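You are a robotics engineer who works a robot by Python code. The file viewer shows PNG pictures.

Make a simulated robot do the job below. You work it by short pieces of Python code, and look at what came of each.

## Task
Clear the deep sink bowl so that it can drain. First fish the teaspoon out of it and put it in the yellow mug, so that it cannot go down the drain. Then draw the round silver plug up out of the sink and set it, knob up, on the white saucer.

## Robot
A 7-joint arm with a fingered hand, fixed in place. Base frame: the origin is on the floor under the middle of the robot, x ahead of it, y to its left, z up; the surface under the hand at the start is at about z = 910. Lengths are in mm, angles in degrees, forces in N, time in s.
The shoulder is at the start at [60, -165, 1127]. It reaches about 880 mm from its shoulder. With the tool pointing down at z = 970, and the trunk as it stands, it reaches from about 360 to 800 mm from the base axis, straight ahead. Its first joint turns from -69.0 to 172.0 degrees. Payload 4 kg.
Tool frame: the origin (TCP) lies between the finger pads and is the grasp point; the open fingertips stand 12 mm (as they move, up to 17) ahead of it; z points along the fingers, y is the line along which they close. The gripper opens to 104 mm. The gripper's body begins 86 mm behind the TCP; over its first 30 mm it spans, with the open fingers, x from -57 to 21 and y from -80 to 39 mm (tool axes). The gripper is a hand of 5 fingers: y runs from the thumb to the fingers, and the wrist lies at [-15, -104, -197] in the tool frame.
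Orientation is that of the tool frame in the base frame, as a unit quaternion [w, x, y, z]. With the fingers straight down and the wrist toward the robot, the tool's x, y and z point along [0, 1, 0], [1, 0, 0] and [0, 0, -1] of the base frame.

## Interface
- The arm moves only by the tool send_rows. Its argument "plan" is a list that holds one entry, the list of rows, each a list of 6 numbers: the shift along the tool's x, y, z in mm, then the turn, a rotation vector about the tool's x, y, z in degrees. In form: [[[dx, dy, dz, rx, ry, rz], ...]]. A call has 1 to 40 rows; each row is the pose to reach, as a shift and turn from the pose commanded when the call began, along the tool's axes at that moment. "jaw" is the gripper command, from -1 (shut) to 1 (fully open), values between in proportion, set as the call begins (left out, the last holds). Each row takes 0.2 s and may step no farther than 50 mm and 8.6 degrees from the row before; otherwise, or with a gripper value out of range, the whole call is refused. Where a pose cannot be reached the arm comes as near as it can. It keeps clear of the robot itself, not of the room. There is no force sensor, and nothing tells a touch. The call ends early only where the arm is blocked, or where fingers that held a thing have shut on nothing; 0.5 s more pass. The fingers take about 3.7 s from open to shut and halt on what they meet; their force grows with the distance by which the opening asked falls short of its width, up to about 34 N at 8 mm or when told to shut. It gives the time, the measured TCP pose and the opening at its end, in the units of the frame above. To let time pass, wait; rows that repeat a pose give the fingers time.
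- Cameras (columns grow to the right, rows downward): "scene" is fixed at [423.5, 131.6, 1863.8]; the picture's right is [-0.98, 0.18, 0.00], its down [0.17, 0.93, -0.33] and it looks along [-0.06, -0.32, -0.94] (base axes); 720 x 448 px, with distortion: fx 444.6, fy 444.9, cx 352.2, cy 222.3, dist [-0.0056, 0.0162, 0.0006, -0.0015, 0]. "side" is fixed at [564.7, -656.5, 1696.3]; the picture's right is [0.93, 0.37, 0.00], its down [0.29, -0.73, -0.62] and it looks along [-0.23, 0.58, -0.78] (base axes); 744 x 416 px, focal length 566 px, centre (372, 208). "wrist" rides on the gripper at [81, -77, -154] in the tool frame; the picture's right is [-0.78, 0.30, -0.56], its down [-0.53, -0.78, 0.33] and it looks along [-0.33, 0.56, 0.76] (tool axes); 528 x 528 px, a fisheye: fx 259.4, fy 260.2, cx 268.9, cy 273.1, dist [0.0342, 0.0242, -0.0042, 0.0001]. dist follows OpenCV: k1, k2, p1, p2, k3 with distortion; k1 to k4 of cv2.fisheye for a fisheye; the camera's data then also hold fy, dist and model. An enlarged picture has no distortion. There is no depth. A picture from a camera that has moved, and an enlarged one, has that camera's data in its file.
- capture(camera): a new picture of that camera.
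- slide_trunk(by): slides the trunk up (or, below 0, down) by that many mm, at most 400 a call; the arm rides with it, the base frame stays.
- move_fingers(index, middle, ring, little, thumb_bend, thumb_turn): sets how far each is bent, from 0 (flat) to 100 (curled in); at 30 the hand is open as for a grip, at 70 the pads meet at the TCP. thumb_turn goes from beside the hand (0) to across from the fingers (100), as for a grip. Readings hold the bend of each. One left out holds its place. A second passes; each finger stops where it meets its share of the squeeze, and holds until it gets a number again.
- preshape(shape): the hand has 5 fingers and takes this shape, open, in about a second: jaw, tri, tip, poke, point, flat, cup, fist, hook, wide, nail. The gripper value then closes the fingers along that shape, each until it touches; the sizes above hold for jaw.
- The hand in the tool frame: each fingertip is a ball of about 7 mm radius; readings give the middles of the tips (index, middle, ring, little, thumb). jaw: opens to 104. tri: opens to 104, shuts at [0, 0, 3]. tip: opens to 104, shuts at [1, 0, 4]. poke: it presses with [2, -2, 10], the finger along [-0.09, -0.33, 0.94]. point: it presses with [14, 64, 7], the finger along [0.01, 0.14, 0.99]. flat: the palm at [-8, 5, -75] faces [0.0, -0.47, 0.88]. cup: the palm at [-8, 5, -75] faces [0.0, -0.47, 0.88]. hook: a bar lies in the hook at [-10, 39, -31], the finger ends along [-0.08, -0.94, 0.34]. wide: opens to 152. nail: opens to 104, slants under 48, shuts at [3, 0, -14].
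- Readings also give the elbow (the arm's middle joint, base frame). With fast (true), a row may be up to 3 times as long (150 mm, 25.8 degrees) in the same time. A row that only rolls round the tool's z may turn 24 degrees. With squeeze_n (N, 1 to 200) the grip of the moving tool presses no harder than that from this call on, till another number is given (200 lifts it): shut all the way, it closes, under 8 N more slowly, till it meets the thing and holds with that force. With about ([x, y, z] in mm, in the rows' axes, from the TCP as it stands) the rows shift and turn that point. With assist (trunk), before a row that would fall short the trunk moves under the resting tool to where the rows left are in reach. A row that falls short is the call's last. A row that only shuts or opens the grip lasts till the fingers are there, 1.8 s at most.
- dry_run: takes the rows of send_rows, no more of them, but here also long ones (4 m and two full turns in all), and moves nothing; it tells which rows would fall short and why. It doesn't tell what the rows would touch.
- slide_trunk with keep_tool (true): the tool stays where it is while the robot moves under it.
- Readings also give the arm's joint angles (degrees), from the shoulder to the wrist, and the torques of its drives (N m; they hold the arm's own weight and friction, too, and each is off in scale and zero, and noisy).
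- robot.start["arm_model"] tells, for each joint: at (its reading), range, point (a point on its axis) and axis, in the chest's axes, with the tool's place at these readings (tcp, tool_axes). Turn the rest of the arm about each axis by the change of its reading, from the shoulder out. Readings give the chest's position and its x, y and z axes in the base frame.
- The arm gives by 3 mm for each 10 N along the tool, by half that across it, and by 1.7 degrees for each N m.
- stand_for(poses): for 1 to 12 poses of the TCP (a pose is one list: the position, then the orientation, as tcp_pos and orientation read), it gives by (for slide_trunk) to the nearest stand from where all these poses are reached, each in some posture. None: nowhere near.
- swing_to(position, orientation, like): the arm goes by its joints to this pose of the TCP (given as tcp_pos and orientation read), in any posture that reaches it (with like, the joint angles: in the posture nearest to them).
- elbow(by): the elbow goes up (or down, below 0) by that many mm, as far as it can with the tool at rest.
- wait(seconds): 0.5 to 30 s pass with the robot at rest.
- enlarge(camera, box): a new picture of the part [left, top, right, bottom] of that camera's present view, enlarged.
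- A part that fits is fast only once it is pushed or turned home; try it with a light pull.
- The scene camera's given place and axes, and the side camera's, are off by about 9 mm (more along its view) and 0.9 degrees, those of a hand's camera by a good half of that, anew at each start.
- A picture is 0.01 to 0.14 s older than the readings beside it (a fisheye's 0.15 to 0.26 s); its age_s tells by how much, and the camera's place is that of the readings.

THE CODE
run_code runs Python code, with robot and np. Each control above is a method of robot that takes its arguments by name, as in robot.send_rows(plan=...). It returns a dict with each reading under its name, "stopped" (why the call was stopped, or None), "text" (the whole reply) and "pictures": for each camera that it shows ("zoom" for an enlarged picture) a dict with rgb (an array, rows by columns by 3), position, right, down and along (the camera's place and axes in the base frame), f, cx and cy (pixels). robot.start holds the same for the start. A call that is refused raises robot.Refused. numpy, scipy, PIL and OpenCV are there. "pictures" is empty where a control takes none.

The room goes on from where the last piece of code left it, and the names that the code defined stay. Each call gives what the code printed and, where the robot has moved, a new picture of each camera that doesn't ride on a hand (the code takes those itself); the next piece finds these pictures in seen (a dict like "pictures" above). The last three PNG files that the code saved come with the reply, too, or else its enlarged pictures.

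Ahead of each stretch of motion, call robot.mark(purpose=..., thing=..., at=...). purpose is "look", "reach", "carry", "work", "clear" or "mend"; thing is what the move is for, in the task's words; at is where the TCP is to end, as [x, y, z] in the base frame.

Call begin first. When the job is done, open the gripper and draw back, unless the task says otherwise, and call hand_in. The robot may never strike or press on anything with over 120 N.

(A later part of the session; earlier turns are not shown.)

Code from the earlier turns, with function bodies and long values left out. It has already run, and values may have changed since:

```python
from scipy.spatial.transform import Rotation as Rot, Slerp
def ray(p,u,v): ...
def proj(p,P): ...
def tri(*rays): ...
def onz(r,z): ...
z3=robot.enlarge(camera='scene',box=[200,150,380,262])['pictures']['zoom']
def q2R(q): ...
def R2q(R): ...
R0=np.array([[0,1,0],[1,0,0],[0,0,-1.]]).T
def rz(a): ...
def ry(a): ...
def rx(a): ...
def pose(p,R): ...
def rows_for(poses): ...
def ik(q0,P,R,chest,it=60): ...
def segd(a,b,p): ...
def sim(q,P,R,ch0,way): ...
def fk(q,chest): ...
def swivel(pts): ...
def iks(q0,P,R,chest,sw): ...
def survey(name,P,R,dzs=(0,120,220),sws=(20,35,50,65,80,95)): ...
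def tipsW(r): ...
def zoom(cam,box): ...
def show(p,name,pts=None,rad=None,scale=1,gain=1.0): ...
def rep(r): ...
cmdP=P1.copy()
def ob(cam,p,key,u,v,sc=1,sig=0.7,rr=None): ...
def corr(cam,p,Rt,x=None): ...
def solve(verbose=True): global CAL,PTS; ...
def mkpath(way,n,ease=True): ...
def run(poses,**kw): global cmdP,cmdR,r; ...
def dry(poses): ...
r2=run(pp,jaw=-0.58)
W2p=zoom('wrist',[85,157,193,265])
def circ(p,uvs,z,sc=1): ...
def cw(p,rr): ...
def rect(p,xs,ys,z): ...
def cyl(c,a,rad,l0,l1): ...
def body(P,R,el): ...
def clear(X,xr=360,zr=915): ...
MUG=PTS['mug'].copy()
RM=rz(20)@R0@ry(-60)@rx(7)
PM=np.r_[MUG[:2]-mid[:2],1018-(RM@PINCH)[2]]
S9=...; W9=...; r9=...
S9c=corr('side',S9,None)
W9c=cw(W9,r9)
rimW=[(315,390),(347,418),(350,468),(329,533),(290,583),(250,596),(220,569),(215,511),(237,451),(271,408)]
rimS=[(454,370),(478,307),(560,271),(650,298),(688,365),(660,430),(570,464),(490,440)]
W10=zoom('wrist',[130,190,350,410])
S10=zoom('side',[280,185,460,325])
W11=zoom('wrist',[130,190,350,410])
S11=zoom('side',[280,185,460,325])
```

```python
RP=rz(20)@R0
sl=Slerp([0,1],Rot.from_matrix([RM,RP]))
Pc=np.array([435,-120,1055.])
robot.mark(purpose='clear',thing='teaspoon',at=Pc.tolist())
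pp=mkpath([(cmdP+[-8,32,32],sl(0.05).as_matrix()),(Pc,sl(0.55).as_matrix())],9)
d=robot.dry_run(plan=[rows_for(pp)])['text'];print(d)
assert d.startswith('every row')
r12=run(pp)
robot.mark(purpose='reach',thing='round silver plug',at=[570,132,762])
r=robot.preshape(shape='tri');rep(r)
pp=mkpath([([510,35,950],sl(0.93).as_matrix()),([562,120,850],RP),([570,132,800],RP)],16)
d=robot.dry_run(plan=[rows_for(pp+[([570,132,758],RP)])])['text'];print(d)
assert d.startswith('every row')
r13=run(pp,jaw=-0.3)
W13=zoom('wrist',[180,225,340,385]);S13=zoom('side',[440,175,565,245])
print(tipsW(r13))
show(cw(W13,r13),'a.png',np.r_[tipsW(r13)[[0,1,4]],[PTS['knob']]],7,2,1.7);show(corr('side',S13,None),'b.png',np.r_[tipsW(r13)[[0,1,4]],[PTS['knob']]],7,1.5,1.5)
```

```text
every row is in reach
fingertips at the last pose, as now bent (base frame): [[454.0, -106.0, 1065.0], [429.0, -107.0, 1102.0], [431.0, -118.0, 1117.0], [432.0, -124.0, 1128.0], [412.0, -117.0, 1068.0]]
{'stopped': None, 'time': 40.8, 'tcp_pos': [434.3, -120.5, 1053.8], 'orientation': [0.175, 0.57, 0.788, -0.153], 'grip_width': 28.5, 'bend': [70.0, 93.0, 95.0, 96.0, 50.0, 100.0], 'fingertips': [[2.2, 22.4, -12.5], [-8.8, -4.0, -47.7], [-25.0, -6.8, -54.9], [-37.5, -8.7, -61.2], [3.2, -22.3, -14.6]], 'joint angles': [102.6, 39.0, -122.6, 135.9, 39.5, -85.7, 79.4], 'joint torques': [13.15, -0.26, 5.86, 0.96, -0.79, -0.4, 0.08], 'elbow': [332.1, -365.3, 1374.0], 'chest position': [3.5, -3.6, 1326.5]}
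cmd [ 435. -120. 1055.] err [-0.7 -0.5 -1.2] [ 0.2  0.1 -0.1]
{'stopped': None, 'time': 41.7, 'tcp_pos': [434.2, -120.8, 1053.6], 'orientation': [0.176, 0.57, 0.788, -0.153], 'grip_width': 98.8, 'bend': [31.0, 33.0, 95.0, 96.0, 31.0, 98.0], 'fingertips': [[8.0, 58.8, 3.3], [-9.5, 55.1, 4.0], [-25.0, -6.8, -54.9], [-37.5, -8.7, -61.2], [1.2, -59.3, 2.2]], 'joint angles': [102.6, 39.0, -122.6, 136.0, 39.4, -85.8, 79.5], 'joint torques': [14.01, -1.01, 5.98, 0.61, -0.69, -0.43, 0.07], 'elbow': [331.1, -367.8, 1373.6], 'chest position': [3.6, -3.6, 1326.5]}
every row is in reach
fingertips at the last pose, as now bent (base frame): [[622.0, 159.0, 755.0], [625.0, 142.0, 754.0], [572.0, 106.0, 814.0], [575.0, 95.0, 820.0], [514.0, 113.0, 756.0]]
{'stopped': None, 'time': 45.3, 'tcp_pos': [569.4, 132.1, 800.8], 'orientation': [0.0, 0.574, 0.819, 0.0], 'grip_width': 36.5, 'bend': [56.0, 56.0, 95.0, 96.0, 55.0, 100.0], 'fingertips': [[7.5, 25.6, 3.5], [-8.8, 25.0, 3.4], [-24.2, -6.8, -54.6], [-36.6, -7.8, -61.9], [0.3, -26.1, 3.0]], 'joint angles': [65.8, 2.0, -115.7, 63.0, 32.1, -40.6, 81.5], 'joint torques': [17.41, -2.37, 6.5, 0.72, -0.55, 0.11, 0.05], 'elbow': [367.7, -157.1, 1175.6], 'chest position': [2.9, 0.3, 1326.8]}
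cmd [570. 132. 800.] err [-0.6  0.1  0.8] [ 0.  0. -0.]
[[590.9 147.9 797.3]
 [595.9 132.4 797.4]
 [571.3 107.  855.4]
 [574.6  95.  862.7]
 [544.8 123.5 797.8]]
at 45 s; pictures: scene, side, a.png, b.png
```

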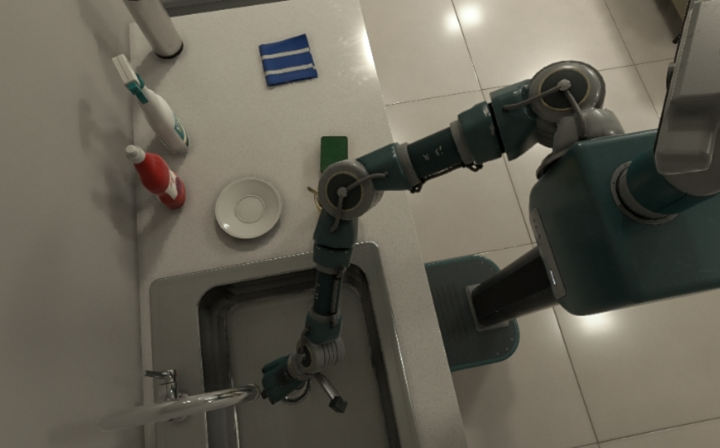

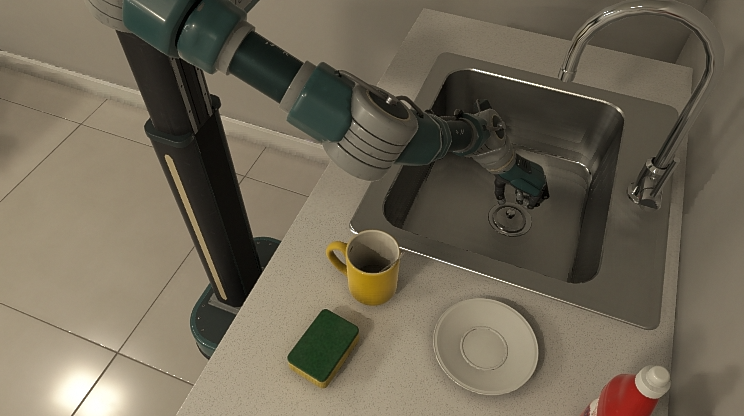

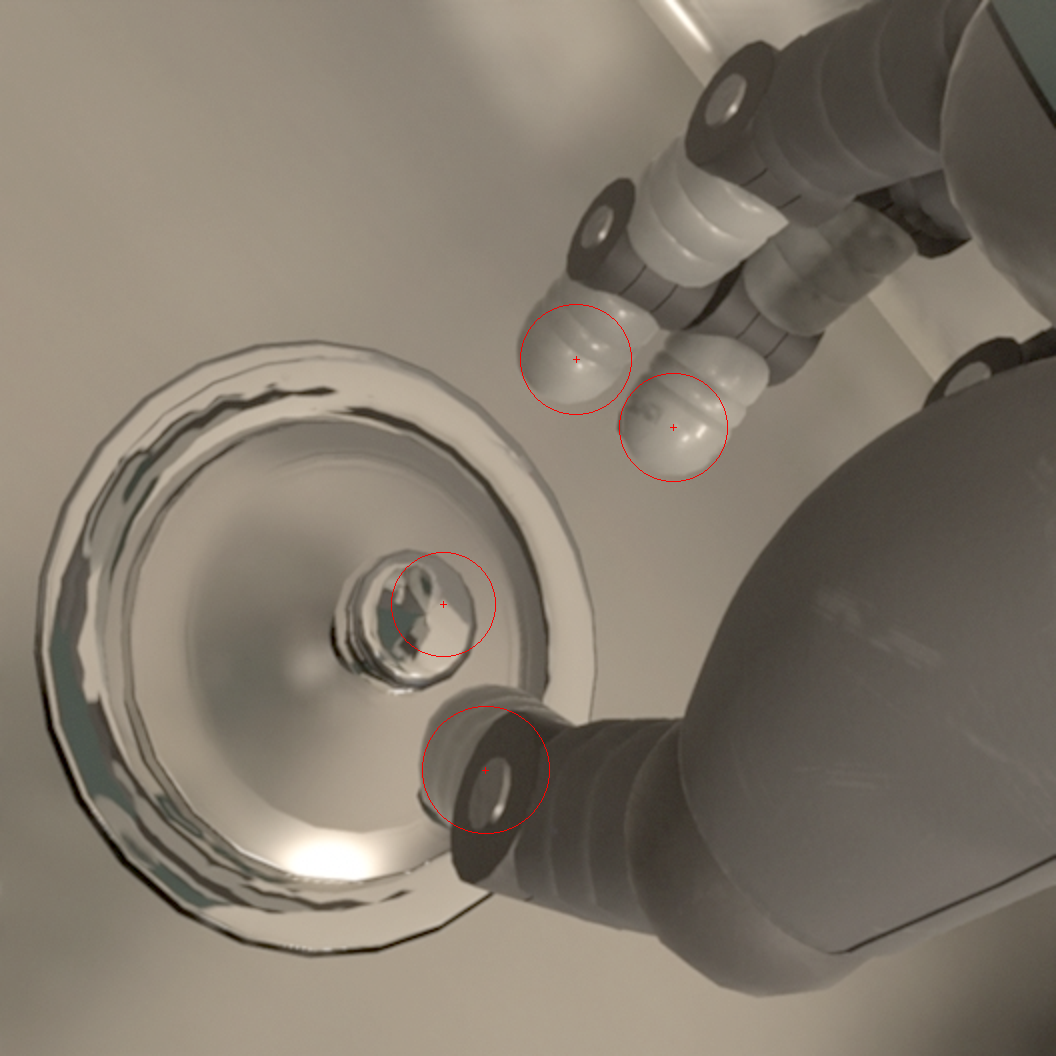

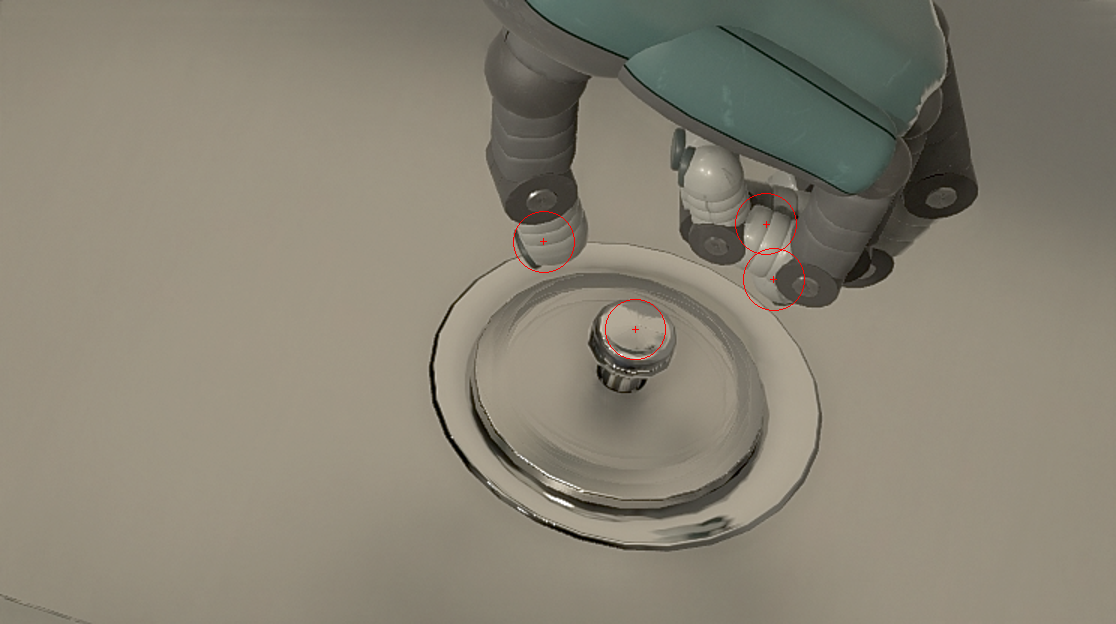

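```python
T13=tipsW(r13)
ob('wrist',W13,'knob',424,612,2,0.4,r13)
e3=[(35,655),(41,575),(70,494),(122,422),(190,371),(262,345),(330,341),(395,358),(458,391),(520,450),(568,528),(593,615),(596,680),(447,927),(379,952),(313,956),(245,944),(180,913),(122,863),(77,799),(47,730)]
c=circ(cw(W13,r13),e3,740,2);print(c);ob('wrist',W13,'ring',*proj(cw(W13,r13),c[0])[0],1,0.4,r13)
ob('wrist',W13,T13[0],574,348,2,0.5,r13);ob('wrist',W13,T13[1],675,421,2,0.5,r13);ob('side',S13,T13[4],551,234,1.5,0.7)
solve()
W13c=cw(W13,r13);S13c=corr('side',S13,None)
print(tri(ray(W13c,424/2,612/2),ray(S13c,636/1.5,326/1.5)))
d2=[(276,500),(281,567),(312,638),(365,705),(437,762),(525,803),(617,823),(706,824),(783,808),(845,777),(890,733),(916,682),(923,625)]
d13=[(133,655),(143,724),(173,788),(220,842),(385,878),(440,860),(548,640),(535,570),(500,505),(440,450),(370,422),(300,420),(200,470),(145,570)]
dS=[(476,378),(492,430),(545,478),(640,500),(720,482),(763,425),(750,355),(690,295),(600,273),(520,295)]
for z in (740,744,748): print(circ(cw(W2p,r2),d2,z,2),circ(W13c,d13,z,2),circ(S13c,dS,z,1.5))
K=PTS['knob']
def zat(p,u,v,rad,sc):
    for z in np.arange(735,775,0.25):
        X=onz(ray(p,u/sc,v/sc),z);dd=(p['position']-K)[:2];dd/=np.linalg.norm(dd)
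        if (X-K)[:2]@dd>rad:return z
print('stem base',zat(S13c,621,392,5.5,1.5),'head low',zat(S13c,626,376,9,1.5))
```

```text
(array([569.2, 133.9, 740. ]), np.float64(44.48), np.float64(0.19))
[[3.15, 0.65, 9.52, 0.62, 0.06, -0.14], [3.66, 7.48, -5.54, -0.13, -0.03, 0.18], [-4.79, -0.31, 1.67, 1.21, 0.02, 0.14]]
end [518.2 -37.3 747. ] [1.5 1.4 8.3]
knob [569.4 131.5 764.5] [0.6 0.4 0.9]
mug [ 399.1 -218.2 1005.3] [0.6 0.8 1.3]
neck [518.9  55.  751.5] [0.6 0.6 1.5]
neck2 [456.1  44.7 751.7] [0.5 0.5 1.4]
ring [570.7 133.1 739. ] [0.6 0.4 0.9]
saucer [ 589.6 -258.5  913.6] [0.9 0.7 1.4]
tip [518.4 100.8 750.9] [0.6 0.6 1.5]
tip2 [453.1  90.2 748.7] [ 0.7  0.6 12.3]
res [2.2 0.4 0.4 1.3 1.  0.8 0.6 0.9 0.7 0.5 0.4 1.4 0.7 0.2 0.9 0.8 0.3 2.
 1.6 0.9 1.3 1.  0.4 0.1 1.2 0.6 0.9 3.2 3.1 3.4 1.8 0.9 2.3 2.2 1.5 1.1
 0.2 0.  0.3 1.2 1.6 2.4 2.4 1.8 1.1 0.7]
(array([568.8, 132.2, 764.9]), [0.5, 0.5])
(array([571. , 132.4, 740. ]), np.float64(34.49), np.float64(0.1)) (array([569.7, 130.9, 740. ]), np.float64(33.64), np.float64(0.28)) (array([569.6, 134.5, 740. ]), np.float64(34.18), np.float64(0.38))
(array([568.6, 131.4, 744. ]), np.float64(33.84), np.float64(0.09)) (array([567.9, 131.7, 744. ]), np.float64(33.01), np.float64(0.27)) (array([569.6, 131.2, 744. ]), np.float64(34.03), np.float64(0.38))
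(array([566.2, 130.5, 748. ]), np.float64(33.19), np.float64(0.09)) (array([566.1, 132.6, 748. ]), np.float64(32.38), np.float64(0.27)) (array([569.5, 127.9, 748. ]), np.float64(33.89), np.float64(0.38))
stem base 748.25 head low 758.75
at 45 s; pictures: none, as the robot has not moved
```

```python
r14=run(mkpath([([569.3,132.3,760],RP)],6))
r15=run([(cmdP,RP)],jaw=-1,squeeze_n=18)
print(tipsW(r15))
W15=zoom('wrist',[190,225,350,385]);S15=zoom('side',[440,180,565,250])
show(W15,'a.png',None,7,2,1.7);show(S15,'b.png',None,7,1.5,1.5)
```

```text
{'stopped': None, 'time': 46.8, 'tcp_pos': [569.0, 132.0, 760.7], 'orientation': [0.0, 0.574, 0.819, 0.0], 'grip_width': 36.5, 'bend': [56.0, 56.0, 95.0, 96.0, 55.0, 100.0], 'fingertips': [[7.5, 25.6, 3.5], [-8.8, 25.0, 3.4], [-24.2, -6.8, -54.6], [-36.6, -7.8, -61.9], [0.3, -26.1, 3.0]], 'joint angles': [61.2, -1.2, -117.4, 53.8, 30.2, -35.5, 82.1], 'joint torques': [17.59, -3.11, 5.47, 0.51, -0.46, 0.05, 0.06], 'elbow': [353.3, -141.6, 1154.6], 'chest position': [2.8, 0.1, 1326.8]}
cmd [569.3 132.3 760. ] err [-0.3 -0.3  0.7] [-0.  0. -0.]
{'stopped': None, 'time': 48.8, 'tcp_pos': [569.0, 132.0, 760.6], 'orientation': [0.0, 0.574, 0.819, -0.001], 'grip_width': 9.9, 'bend': [70.0, 67.0, 99.0, 100.0, 64.0, 100.0], 'fingertips': [[7.7, 5.5, 3.0], [-9.0, 12.3, 4.3], [-25.0, -7.0, -62.5], [-36.2, -7.8, -67.6], [1.6, -15.6, 2.2]], 'joint angles': [61.1, -1.2, -117.4, 53.8, 30.1, -35.6, 82.2], 'joint torques': [17.65, -2.64, 5.36, 0.7, -0.43, 0.13, 0.04], 'elbow': [353.3, -141.6, 1154.6], 'chest position': [2.8, 0.2, 1326.8]}
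cmd [569.3 132.3 760. ] err [-0.3 -0.3  0.6] [-0.1  0.1 -0. ]
[[571.5 141.1 757.6]
 [583.6 127.7 756.3]
 [571.  106.2 823.1]
 [574.1  95.4 828.3]
 [553.8 128.2 758.4]]
at 49 s; pictures: scene, side, a.png, b.png
```

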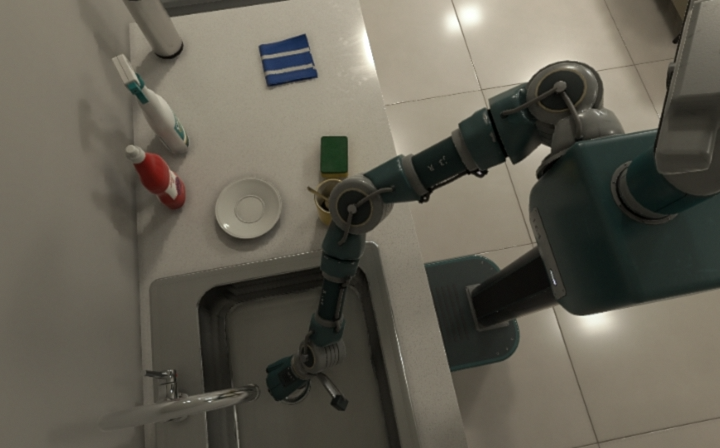

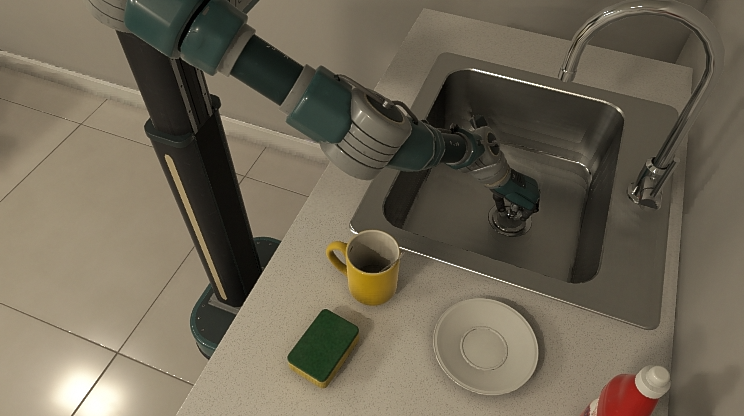

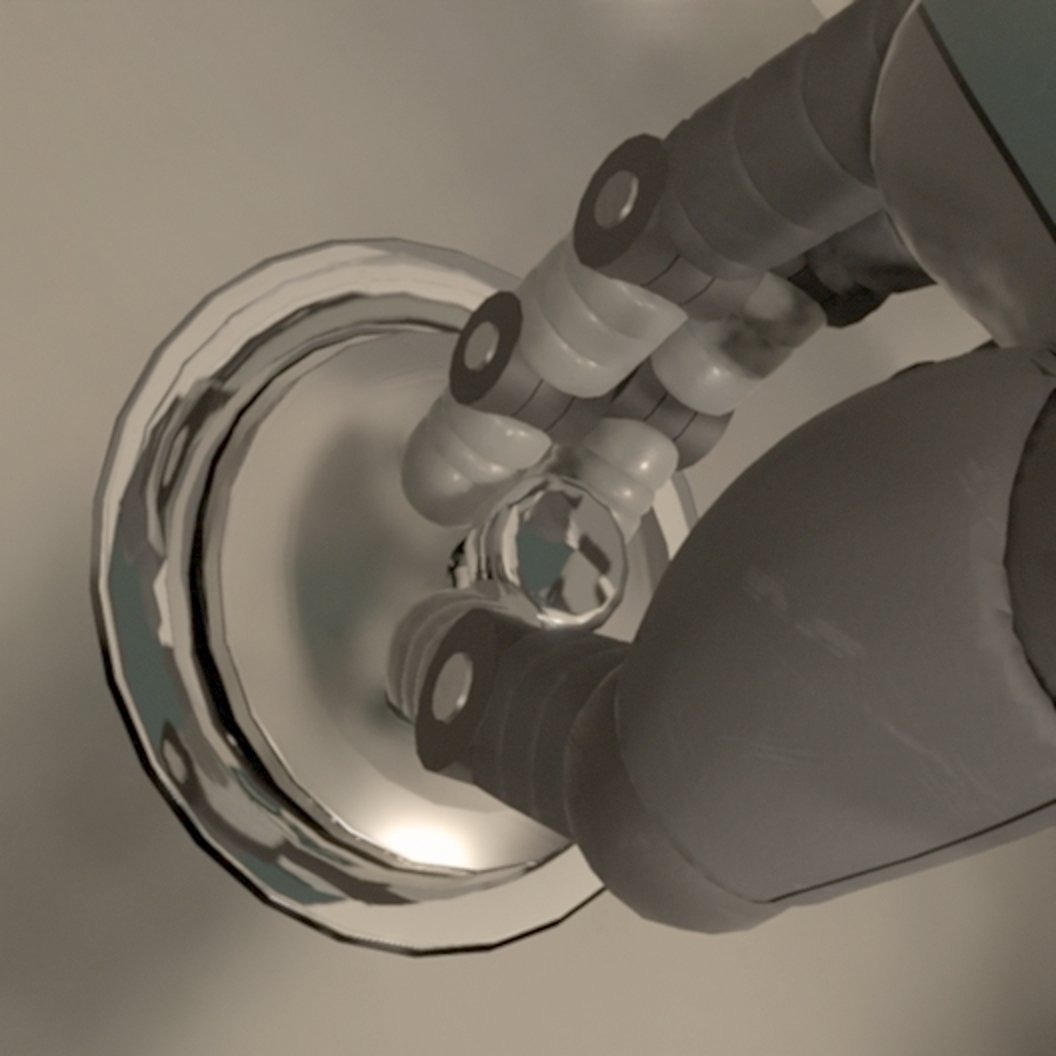

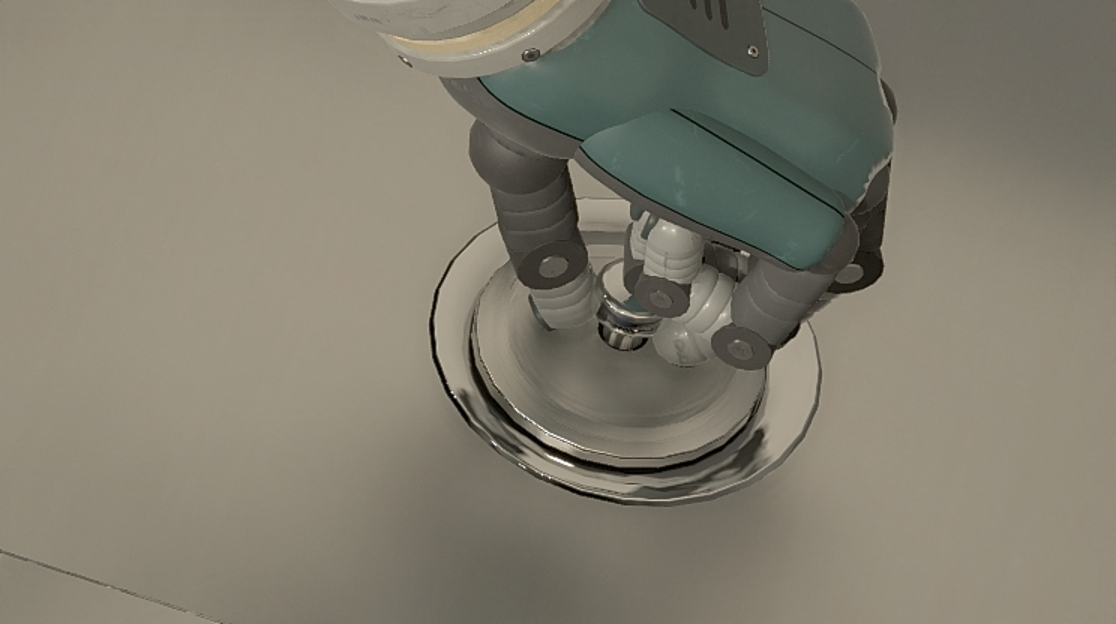

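```python
robot.mark(purpose='work',thing='round silver plug',at=[569,132,820])
P0=cmdP.copy()
r16=run([(P0+[0,0,h],RP) for h in (2,5,9,14,20,27,35,44,53,60)])
W16=zoom('wrist',[190,225,350,385]);S16=zoom('side',[450,170,575,240])
show(W16,'a.png',None,7,2,1.7);show(S16,'b.png',None,7,1.5,1.5)
```

```text
{'stopped': None, 'time': 51.3, 'tcp_pos': [569.6, 132.3, 819.9], 'orientation': [0.001, 0.574, 0.819, 0.0], 'grip_width': 8.7, 'bend': [70.0, 67.0, 100.0, 100.0, 64.0, 100.0], 'fingertips': [[7.7, 5.5, 3.0], [-9.0, 12.3, 4.3], [-25.2, -3.8, -65.3], [-37.0, -6.6, -70.9], [-0.2, -14.5, 1.6]], 'joint angles': [68.2, 3.2, -115.7, 66.9, 33.0, -42.6, 82.2], 'joint torques': [18.11, -2.34, 6.25, 0.5, -0.45, 0.19, -0.06], 'elbow': [373.1, -164.1, 1191.7], 'chest position': [3.7, -1.4, 1327.9]}
cmd [569.3 132.3 820. ] err [ 0.3  0.  -0.1] [-0.1 -0.1 -0. ]
at 51 s; pictures: scene, side, a.png, b.png
```

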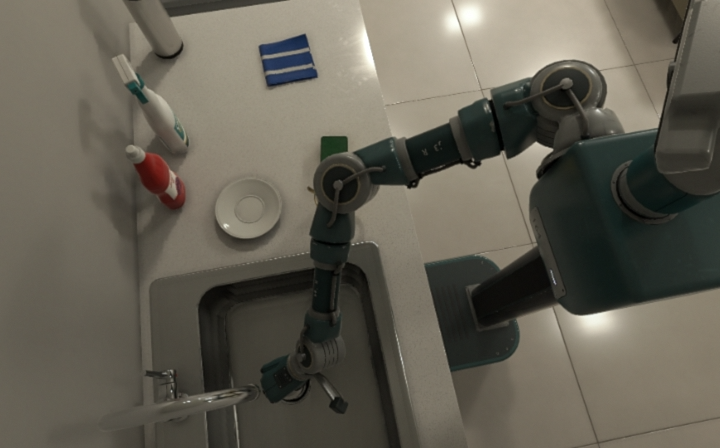

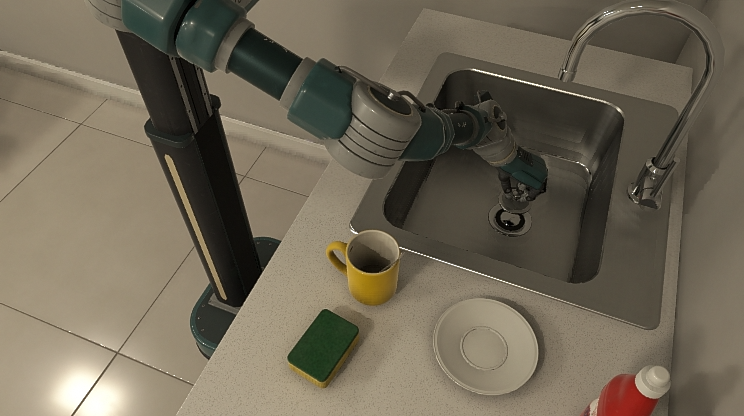

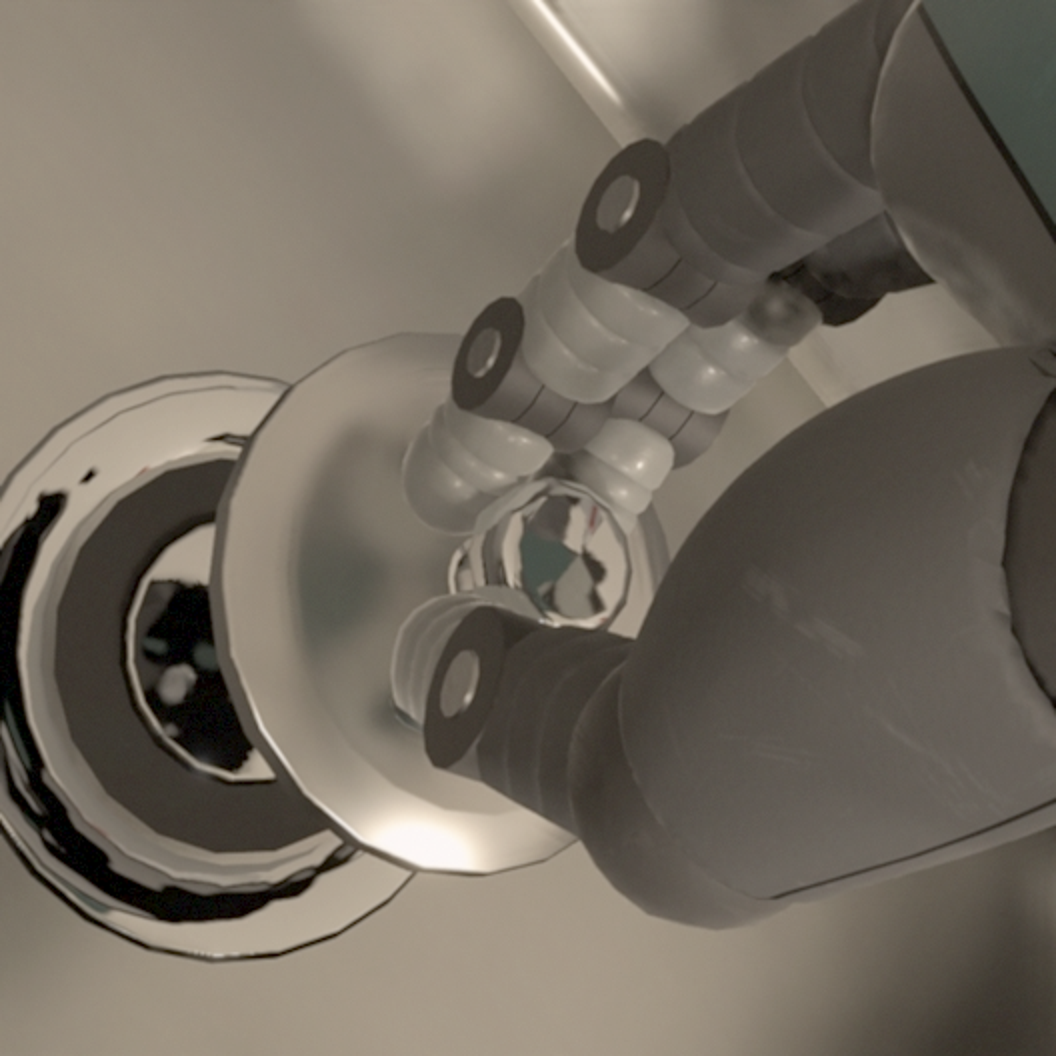

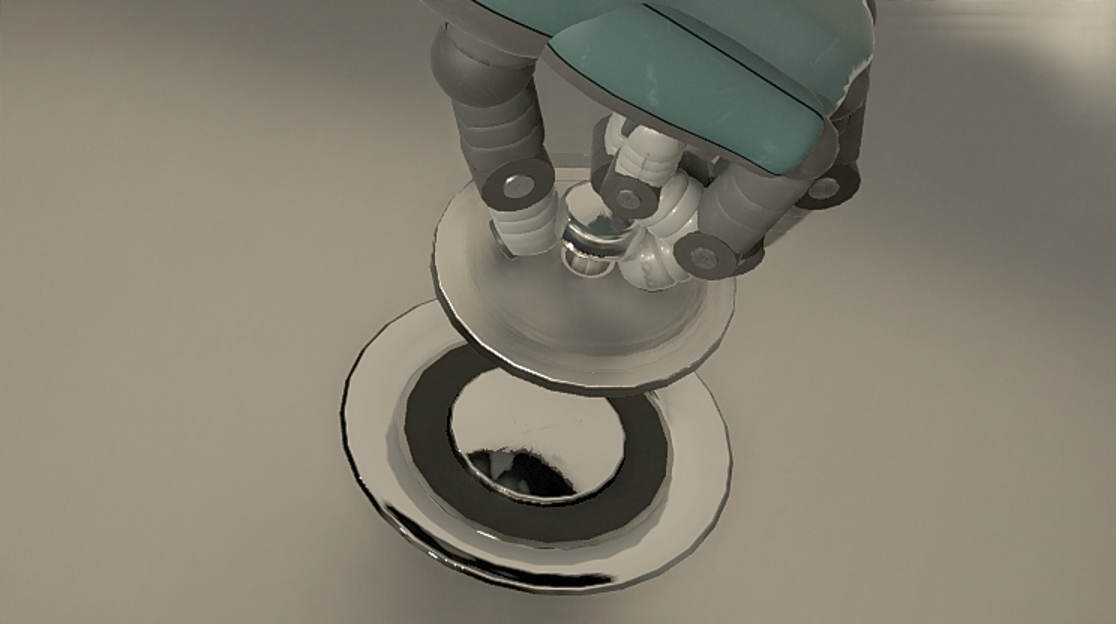

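```python
SA=PTS['saucer'].copy()
robot.mark(purpose='carry',thing='round silver plug',at=[float(SA[0]),float(SA[1]),936])
pp=mkpath([([570,70,915],RP),([577,-70,990],RP),([587,-215,992],RP),([SA[0],SA[1],968],RP)],18)
d=robot.dry_run(plan=[rows_for(pp+[([SA[0],SA[1],932],RP)])])['text'];print(d)
assert d.startswith('every row')
r17=run(pp)
W17=zoom('wrist',[130,200,350,420]);S17=zoom('side',[400,280,580,400]);C17=zoom('scene',[190,165,310,245])
show(W17,'a.png',None,7,2,1.2);show(S17,'b.png',None,7,1.5,1.2);show(C17,'w.png',None,7,1.5,1.2)
```

```text
every row is in reach
fingertips at the last pose, as now bent (base frame): [[592.0, -248.0, 929.0], [604.0, -263.0, 928.0], [595.0, -283.0, 997.0], [597.0, -295.0, 1003.0], [577.0, -263.0, 930.0]]
{'stopped': None, 'time': 55.4, 'tcp_pos': [590.5, -258.6, 967.9], 'orientation': [0.0, 0.573, 0.82, 0.0], 'grip_width': 8.4, 'bend': [70.0, 66.0, 100.0, 100.0, 64.0, 100.0], 'fingertips': [[8.9, 4.3, 3.1], [-10.4, 11.7, 4.0], [-25.2, -3.8, -65.3], [-37.0, -6.6, -70.9], [-1.5, -14.1, 2.0]], 'joint angles': [92.4, 58.5, -121.2, 93.1, 69.3, -26.1, 29.9], 'joint torques': [15.01, -0.9, 7.63, -0.02, -0.24, 0.68, 0.05], 'elbow': [256.2, -444.1, 1323.4], 'chest position': [3.8, -3.9, 1326.0]}
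cmd [ 589.6 -258.5  968. ] err [ 0.9 -0.1 -0.1] [0.  0.  0.1]
at 55 s; pictures: scene, side, a.png, b.png, w.png
```

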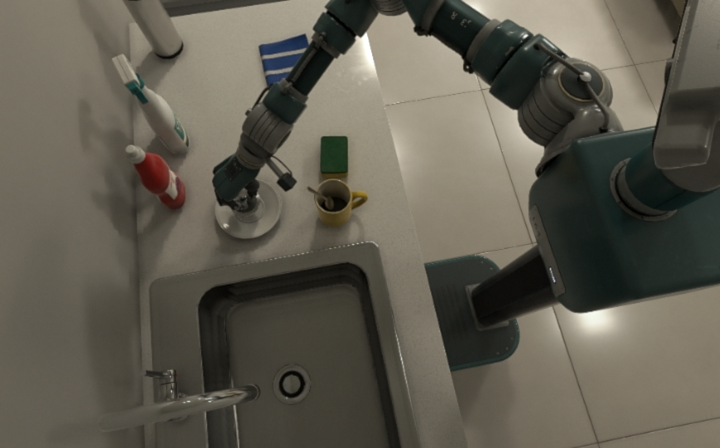

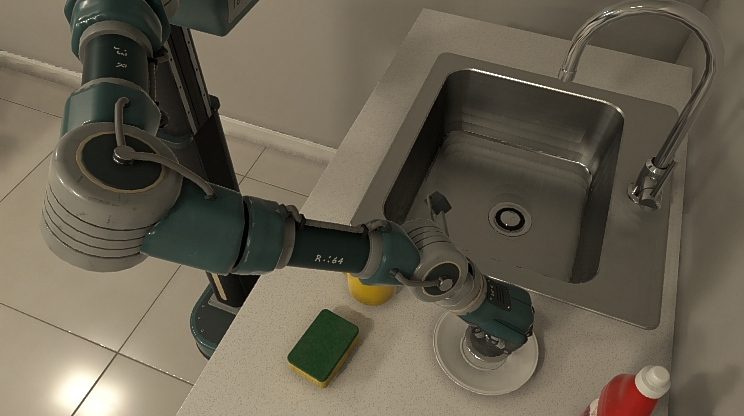

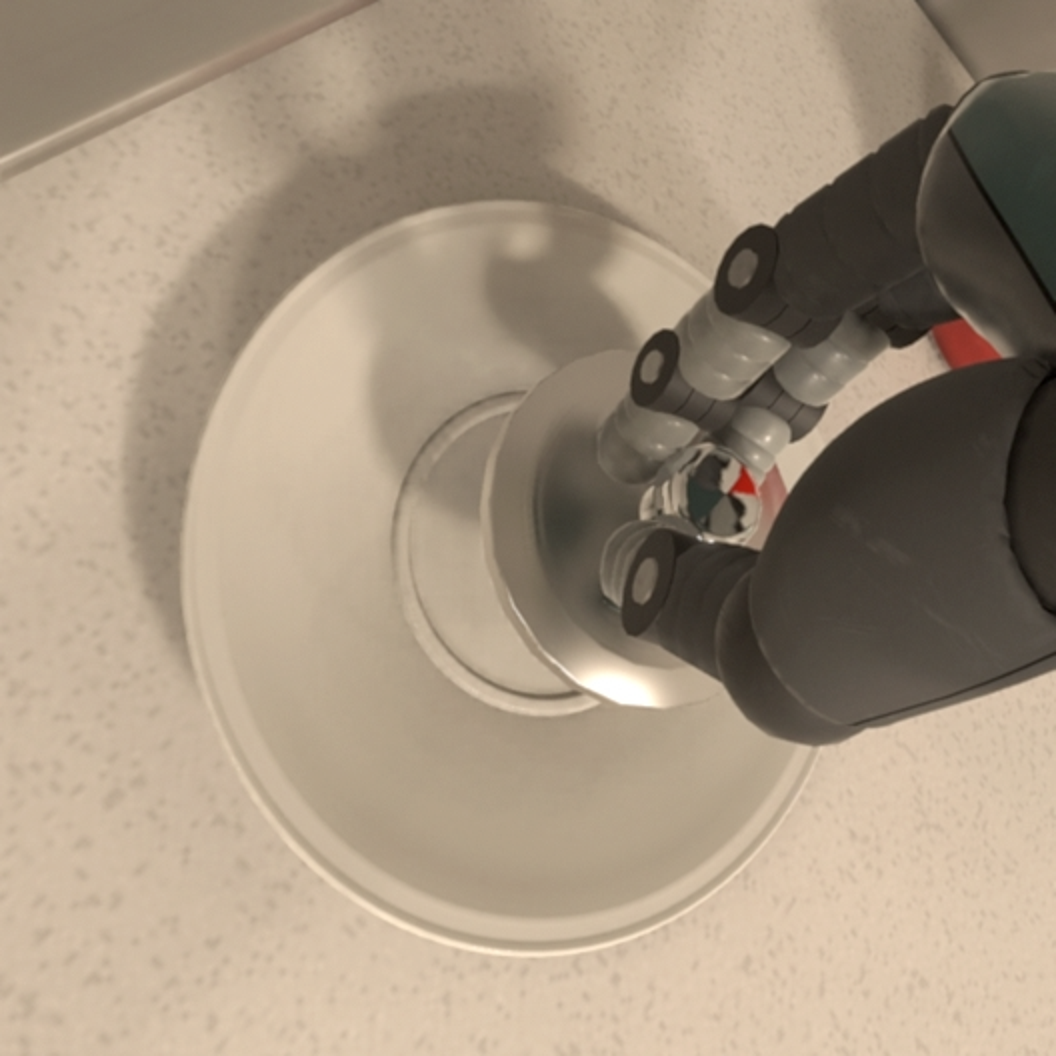

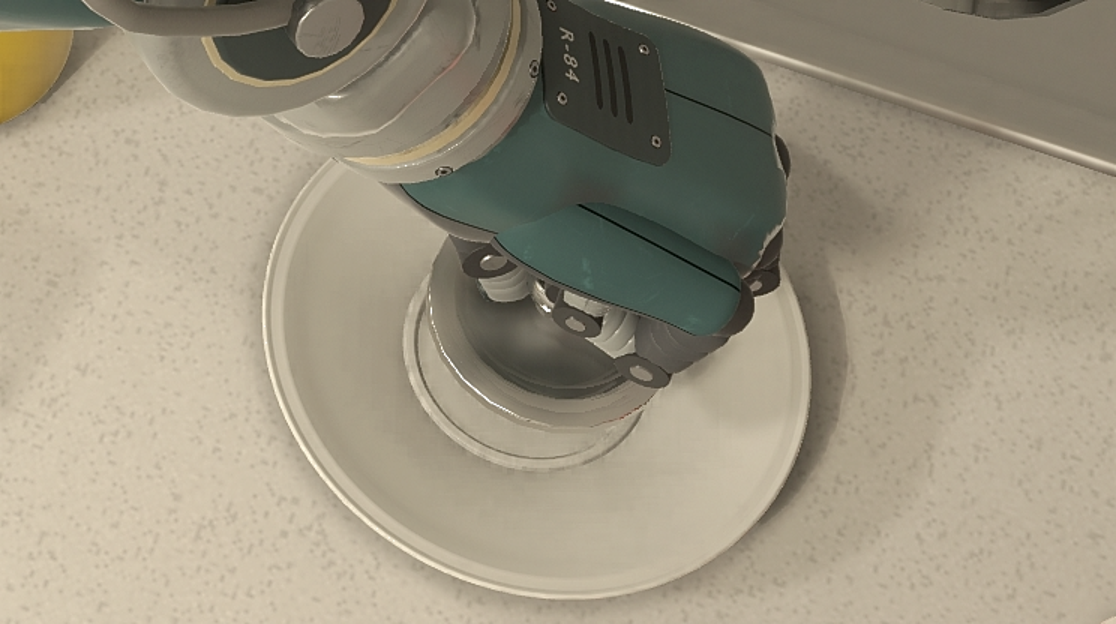

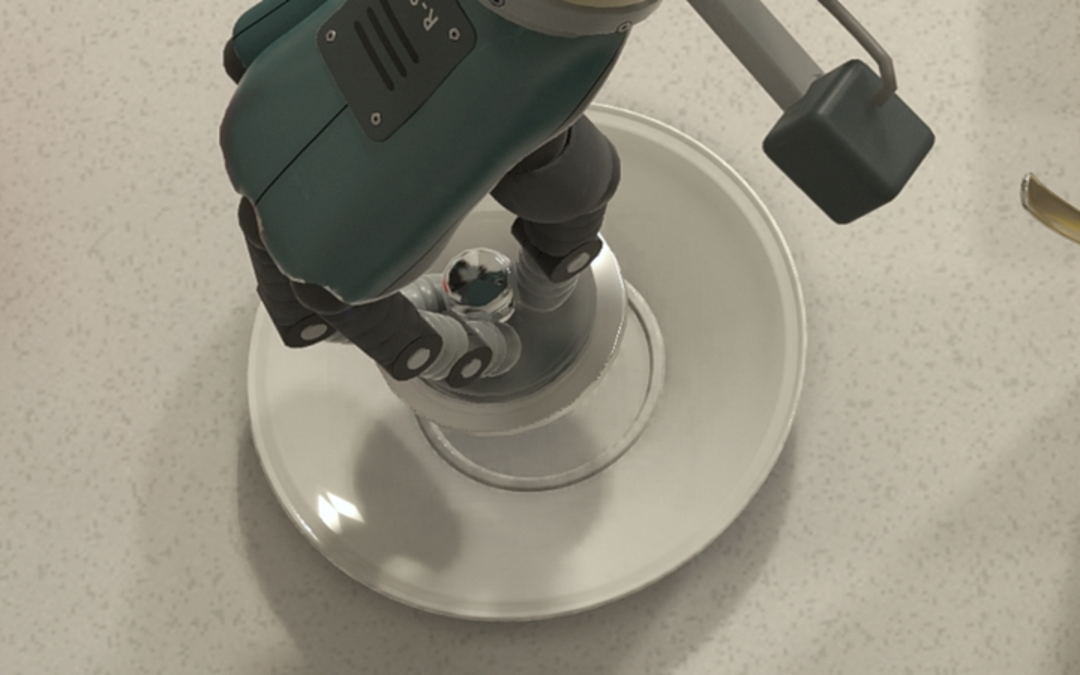

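```python
W17c=cw(W17,r17);S17c=corr('side',S17,None);C17c=corr('scene',C17,None)
rW=[(515,393),(460,410),(415,455),(393,520),(400,600),(435,665),(490,705),(545,716),(590,709)]
rS=[(415,298),(402,350),(420,410),(470,455),(540,470),(605,452),(640,423)]
rC=[(640,295),(665,360),(650,420),(600,472),(530,491),(465,478),(425,440)]
for z in (908,912,916,920): print(circ(W17c,rW,z,2),circ(S17c,rS,z,1.5),circ(C17c,rC,z,1.5))
pW=[(625,350),(565,365),(520,400),(490,455),(481,520),(497,590),(540,655),(600,697),(660,707)]
pS=[(440,252),(426,300),(443,360),(490,405),(560,430),(620,420),(655,395)]
pC=[(605,235),(626,300),(612,365),(565,412),(490,434),(425,420),(392,385)]
for z in (944,948,952): print(circ(W17c,pW,z,2),circ(S17c,pS,z,1.5),circ(C17c,pC,z,1.5))
```

```text
(array([ 595.1, -263.1,  908. ]), np.float64(36.25), np.float64(0.21)) (array([ 589.4, -255.9,  908. ]), np.float64(34.89), np.float64(0.66)) (array([ 591.3, -262.2,  908. ]), np.float64(35.12), np.float64(0.18))
(array([ 593.1, -262.2,  912. ]), np.float64(35.58), np.float64(0.2)) (array([ 589.3, -257.9,  912. ]), np.float64(34.72), np.float64(0.66)) (array([ 590.7, -260.5,  912. ]), np.float64(34.97), np.float64(0.18))
(array([ 591.2, -261.3,  916. ]), np.float64(34.9), np.float64(0.2)) (array([ 589.2, -260. ,  916. ]), np.float64(34.54), np.float64(0.65)) (array([ 590. , -258.9,  916. ]), np.float64(34.83), np.float64(0.18))
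(array([ 589.3, -260.4,  920. ]), np.float64(34.23), np.float64(0.2)) (array([ 589.1, -262. ,  920. ]), np.float64(34.36), np.float64(0.65)) (array([ 589.3, -257.3,  920. ]), np.float64(34.68), np.float64(0.18))
(array([ 597.7, -266.1,  944. ]), np.float64(35.52), np.float64(0.2)) (array([ 592.1, -258.8,  944. ]), np.float64(34.24), np.float64(0.25)) (array([ 593. , -265.7,  944. ]), np.float64(34.16), np.float64(0.42))
(array([ 595.3, -264.9,  948. ]), np.float64(34.72), np.float64(0.19)) (array([ 592. , -260.9,  948. ]), np.float64(34.06), np.float64(0.25)) (array([ 592.3, -263.9,  948. ]), np.float64(34.01), np.float64(0.42))
(array([ 593. , -263.8,  952. ]), np.float64(33.92), np.float64(0.19)) (array([ 591.9, -263. ,  952. ]), np.float64(33.87), np.float64(0.25)) (array([ 591.6, -262.2,  952. ]), np.float64(33.87), np.float64(0.42))
at 55 s; pictures: none, as the robot has not moved
```

```python
P0=cmdP.copy();D=np.array([-2,3,-30.5])
r18=run([(P0+np.r_[D[:2]*min(1,f*1.3),D[2]*f],RP) for f in (.15,.38,.6,.77,.89,.96,1)])
W18=zoom('wrist',[190,225,350,385]);S18=zoom('side',[425,310,550,385]);C18=zoom('scene',[190,165,310,245])
show(W18,'a.png',None,7,2,1.2);show(S18,'b.png',None,7,1.5,1.2);show(C18,'w.png',None,7,1.5,1.2)
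```

```text
{'stopped': None, 'time': 57.7, 'tcp_pos': [588.5, -255.5, 937.6], 'orientation': [0.0, 0.573, 0.82, 0.0], 'grip_width': 9.1, 'bend': [71.0, 66.0, 100.0, 100.0, 64.0, 100.0], 'fingertips': [[8.9, 4.3, 3.1], [-10.4, 11.7, 4.0], [-25.2, -3.8, -65.3], [-37.0, -6.6, -70.9], [-1.3, -12.7, 2.3]], 'joint angles': [87.6, 57.0, -120.2, 91.0, 64.3, -23.6, 33.7], 'joint torques': [15.76, 0.77, 8.21, 0.48, -0.29, 0.61, 0.06], 'elbow': [258.8, -442.2, 1307.8], 'chest position': [3.8, -3.8, 1326.0]}
cmd [ 587.6 -255.5  937.5] err [ 0.9 -0.   0.1] [0.  0.  0.1]
at 58 s; pictures: scene, side, a.png, b.png, w.png
```

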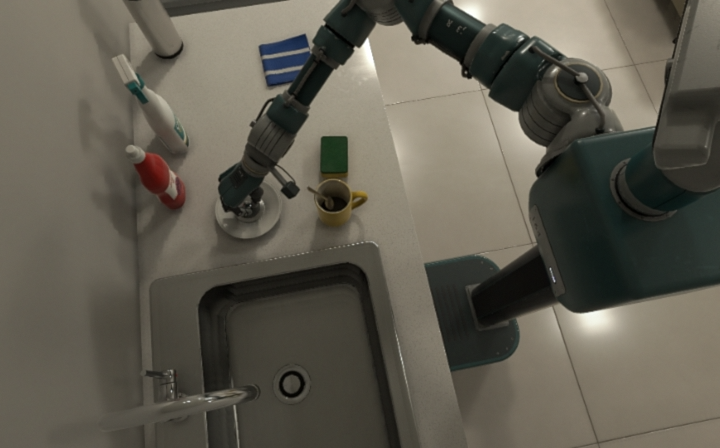

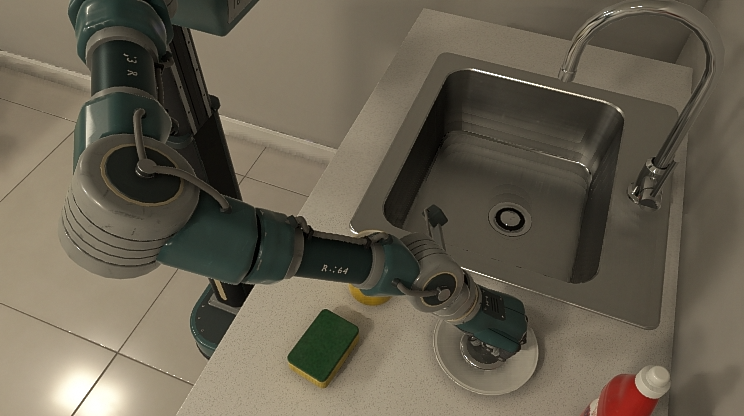

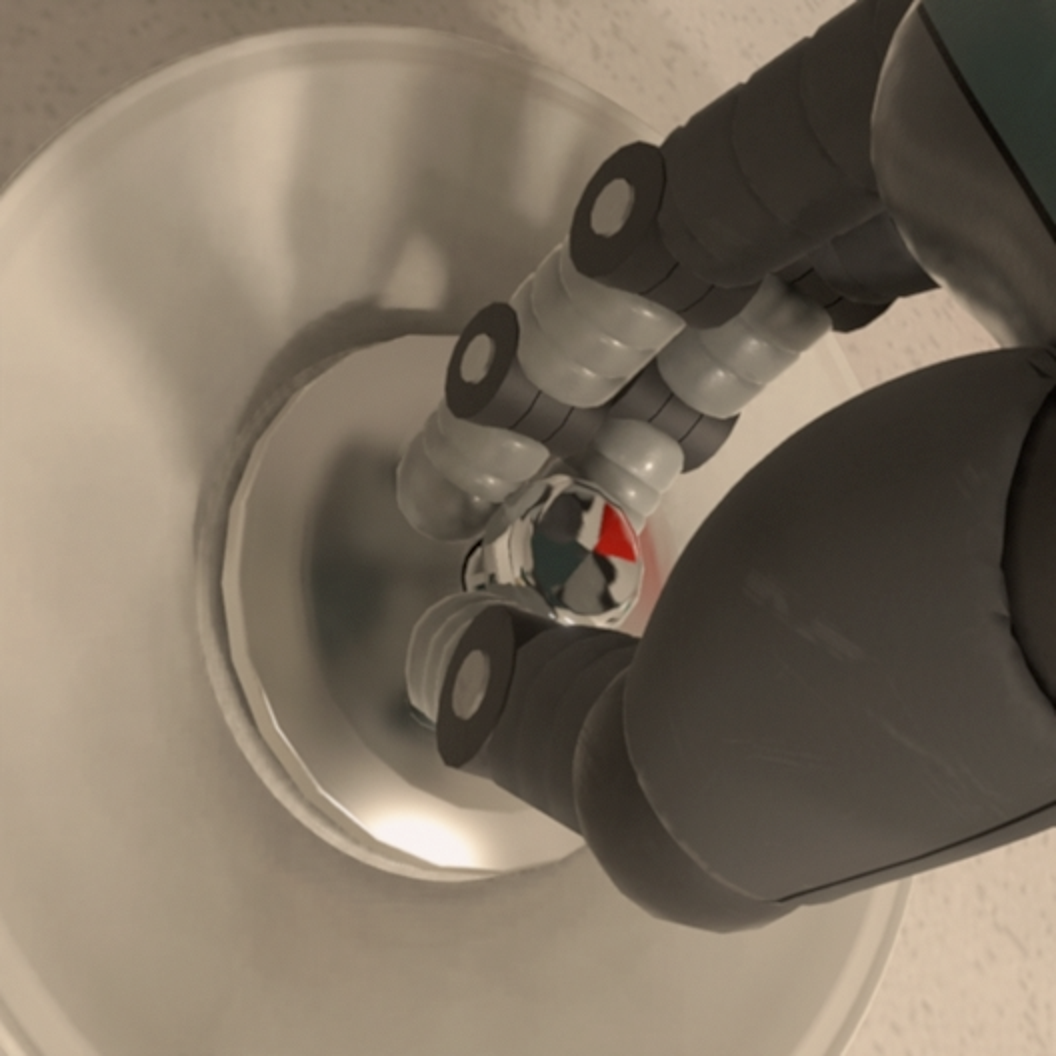

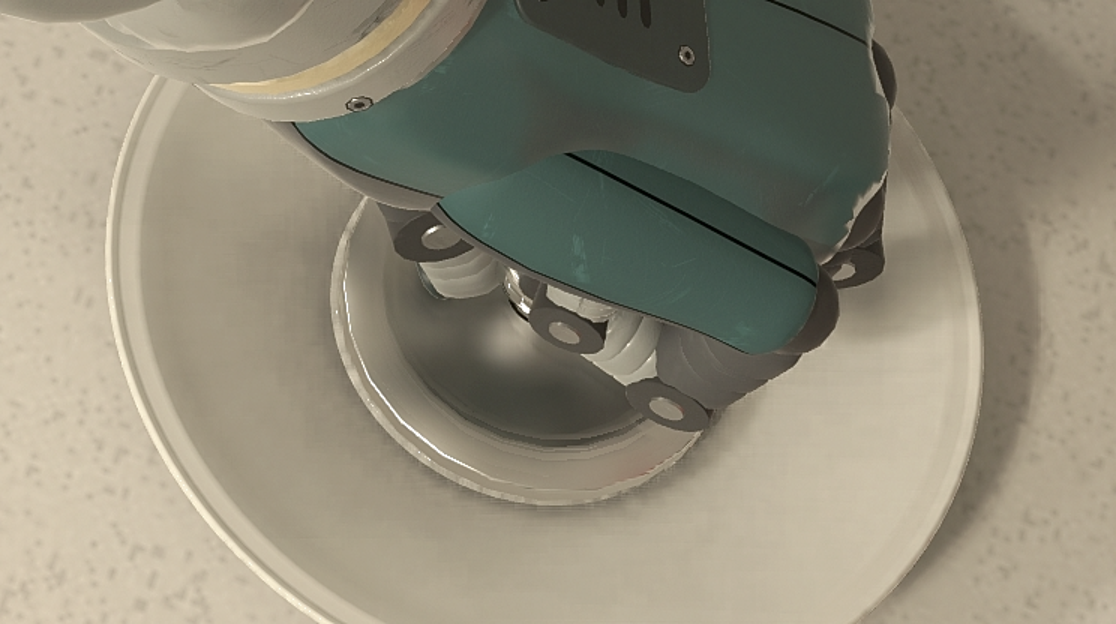

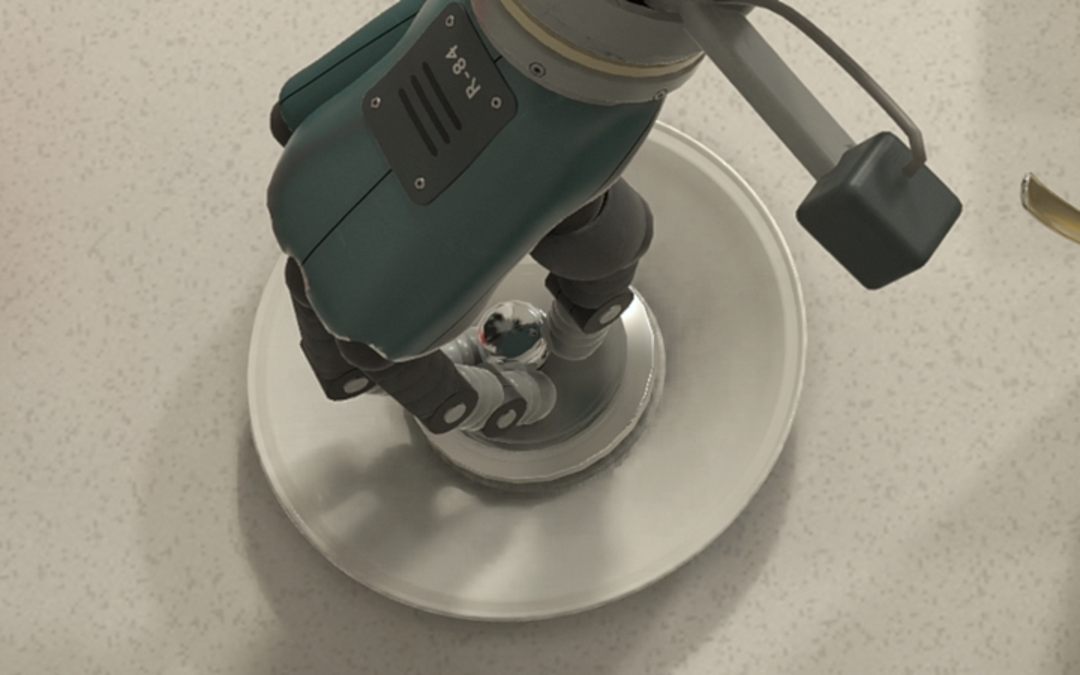

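```python
r19=run(mkpath([(cmdP+[0,0,-2.5],RP)],2))
robot.mark(purpose='clear',thing='round silver plug',at=[545,-325,1090])
r20=run([(cmdP,RP)],jaw=-0.3)
W20=zoom('wrist',[190,225,350,385]);C20=zoom('scene',[190,165,310,245])
show(W20,'a.png',None,7,2,1.2);show(C20,'w.png',None,7,1.5,1.2)
```

```text
{'stopped': None, 'time': 58.6, 'tcp_pos': [588.9, -256.7, 934.5], 'orientation': [0.0, 0.573, 0.82, 0.0], 'grip_width': 8.6, 'bend': [71.0, 66.0, 100.0, 100.0, 64.0, 100.0], 'fingertips': [[7.8, 4.7, 2.5], [-9.4, 12.8, 4.0], [-25.2, -3.8, -65.3], [-37.0, -6.6, -70.9], [-2.1, -13.1, 1.7]], 'joint angles': [87.2, 56.8, -120.1, 90.7, 64.1, -23.4, 33.8], 'joint torques': [14.87, 0.19, 7.47, -0.01, -0.14, 0.73, -0.05], 'elbow': [260.5, -438.6, 1307.7], 'chest position': [3.7, -3.7, 1326.0]}
cmd [ 587.6 -255.5  935. ] err [ 1.3 -1.2 -0.5] [0.  0.  0.1]
{'stopped': None, 'time': 60.3, 'tcp_pos': [588.6, -256.8, 934.6], 'orientation': [0.0, 0.573, 0.82, -0.001], 'grip_width': 37.6, 'bend': [56.0, 56.0, 96.0, 97.0, 55.0, 100.0], 'fingertips': [[9.1, 24.9, 4.6], [-8.9, 25.9, 4.4], [-24.6, -9.0, -55.8], [-36.9, -8.0, -62.7], [-0.2, -26.1, 2.6]], 'joint angles': [87.3, 56.8, -120.1, 90.7, 64.1, -23.4, 33.8], 'joint torques': [14.79, 0.12, 7.55, 0.22, -0.23, 0.74, 0.1], 'elbow': [260.5, -438.6, 1307.7], 'chest position': [3.7, -3.8, 1326.0]}
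cmd [ 587.6 -255.5  935. ] err [ 1.  -1.3 -0.4] [-0.1  0.1  0.1]
at 60 s; pictures: scene, side, a.png, w.png
```

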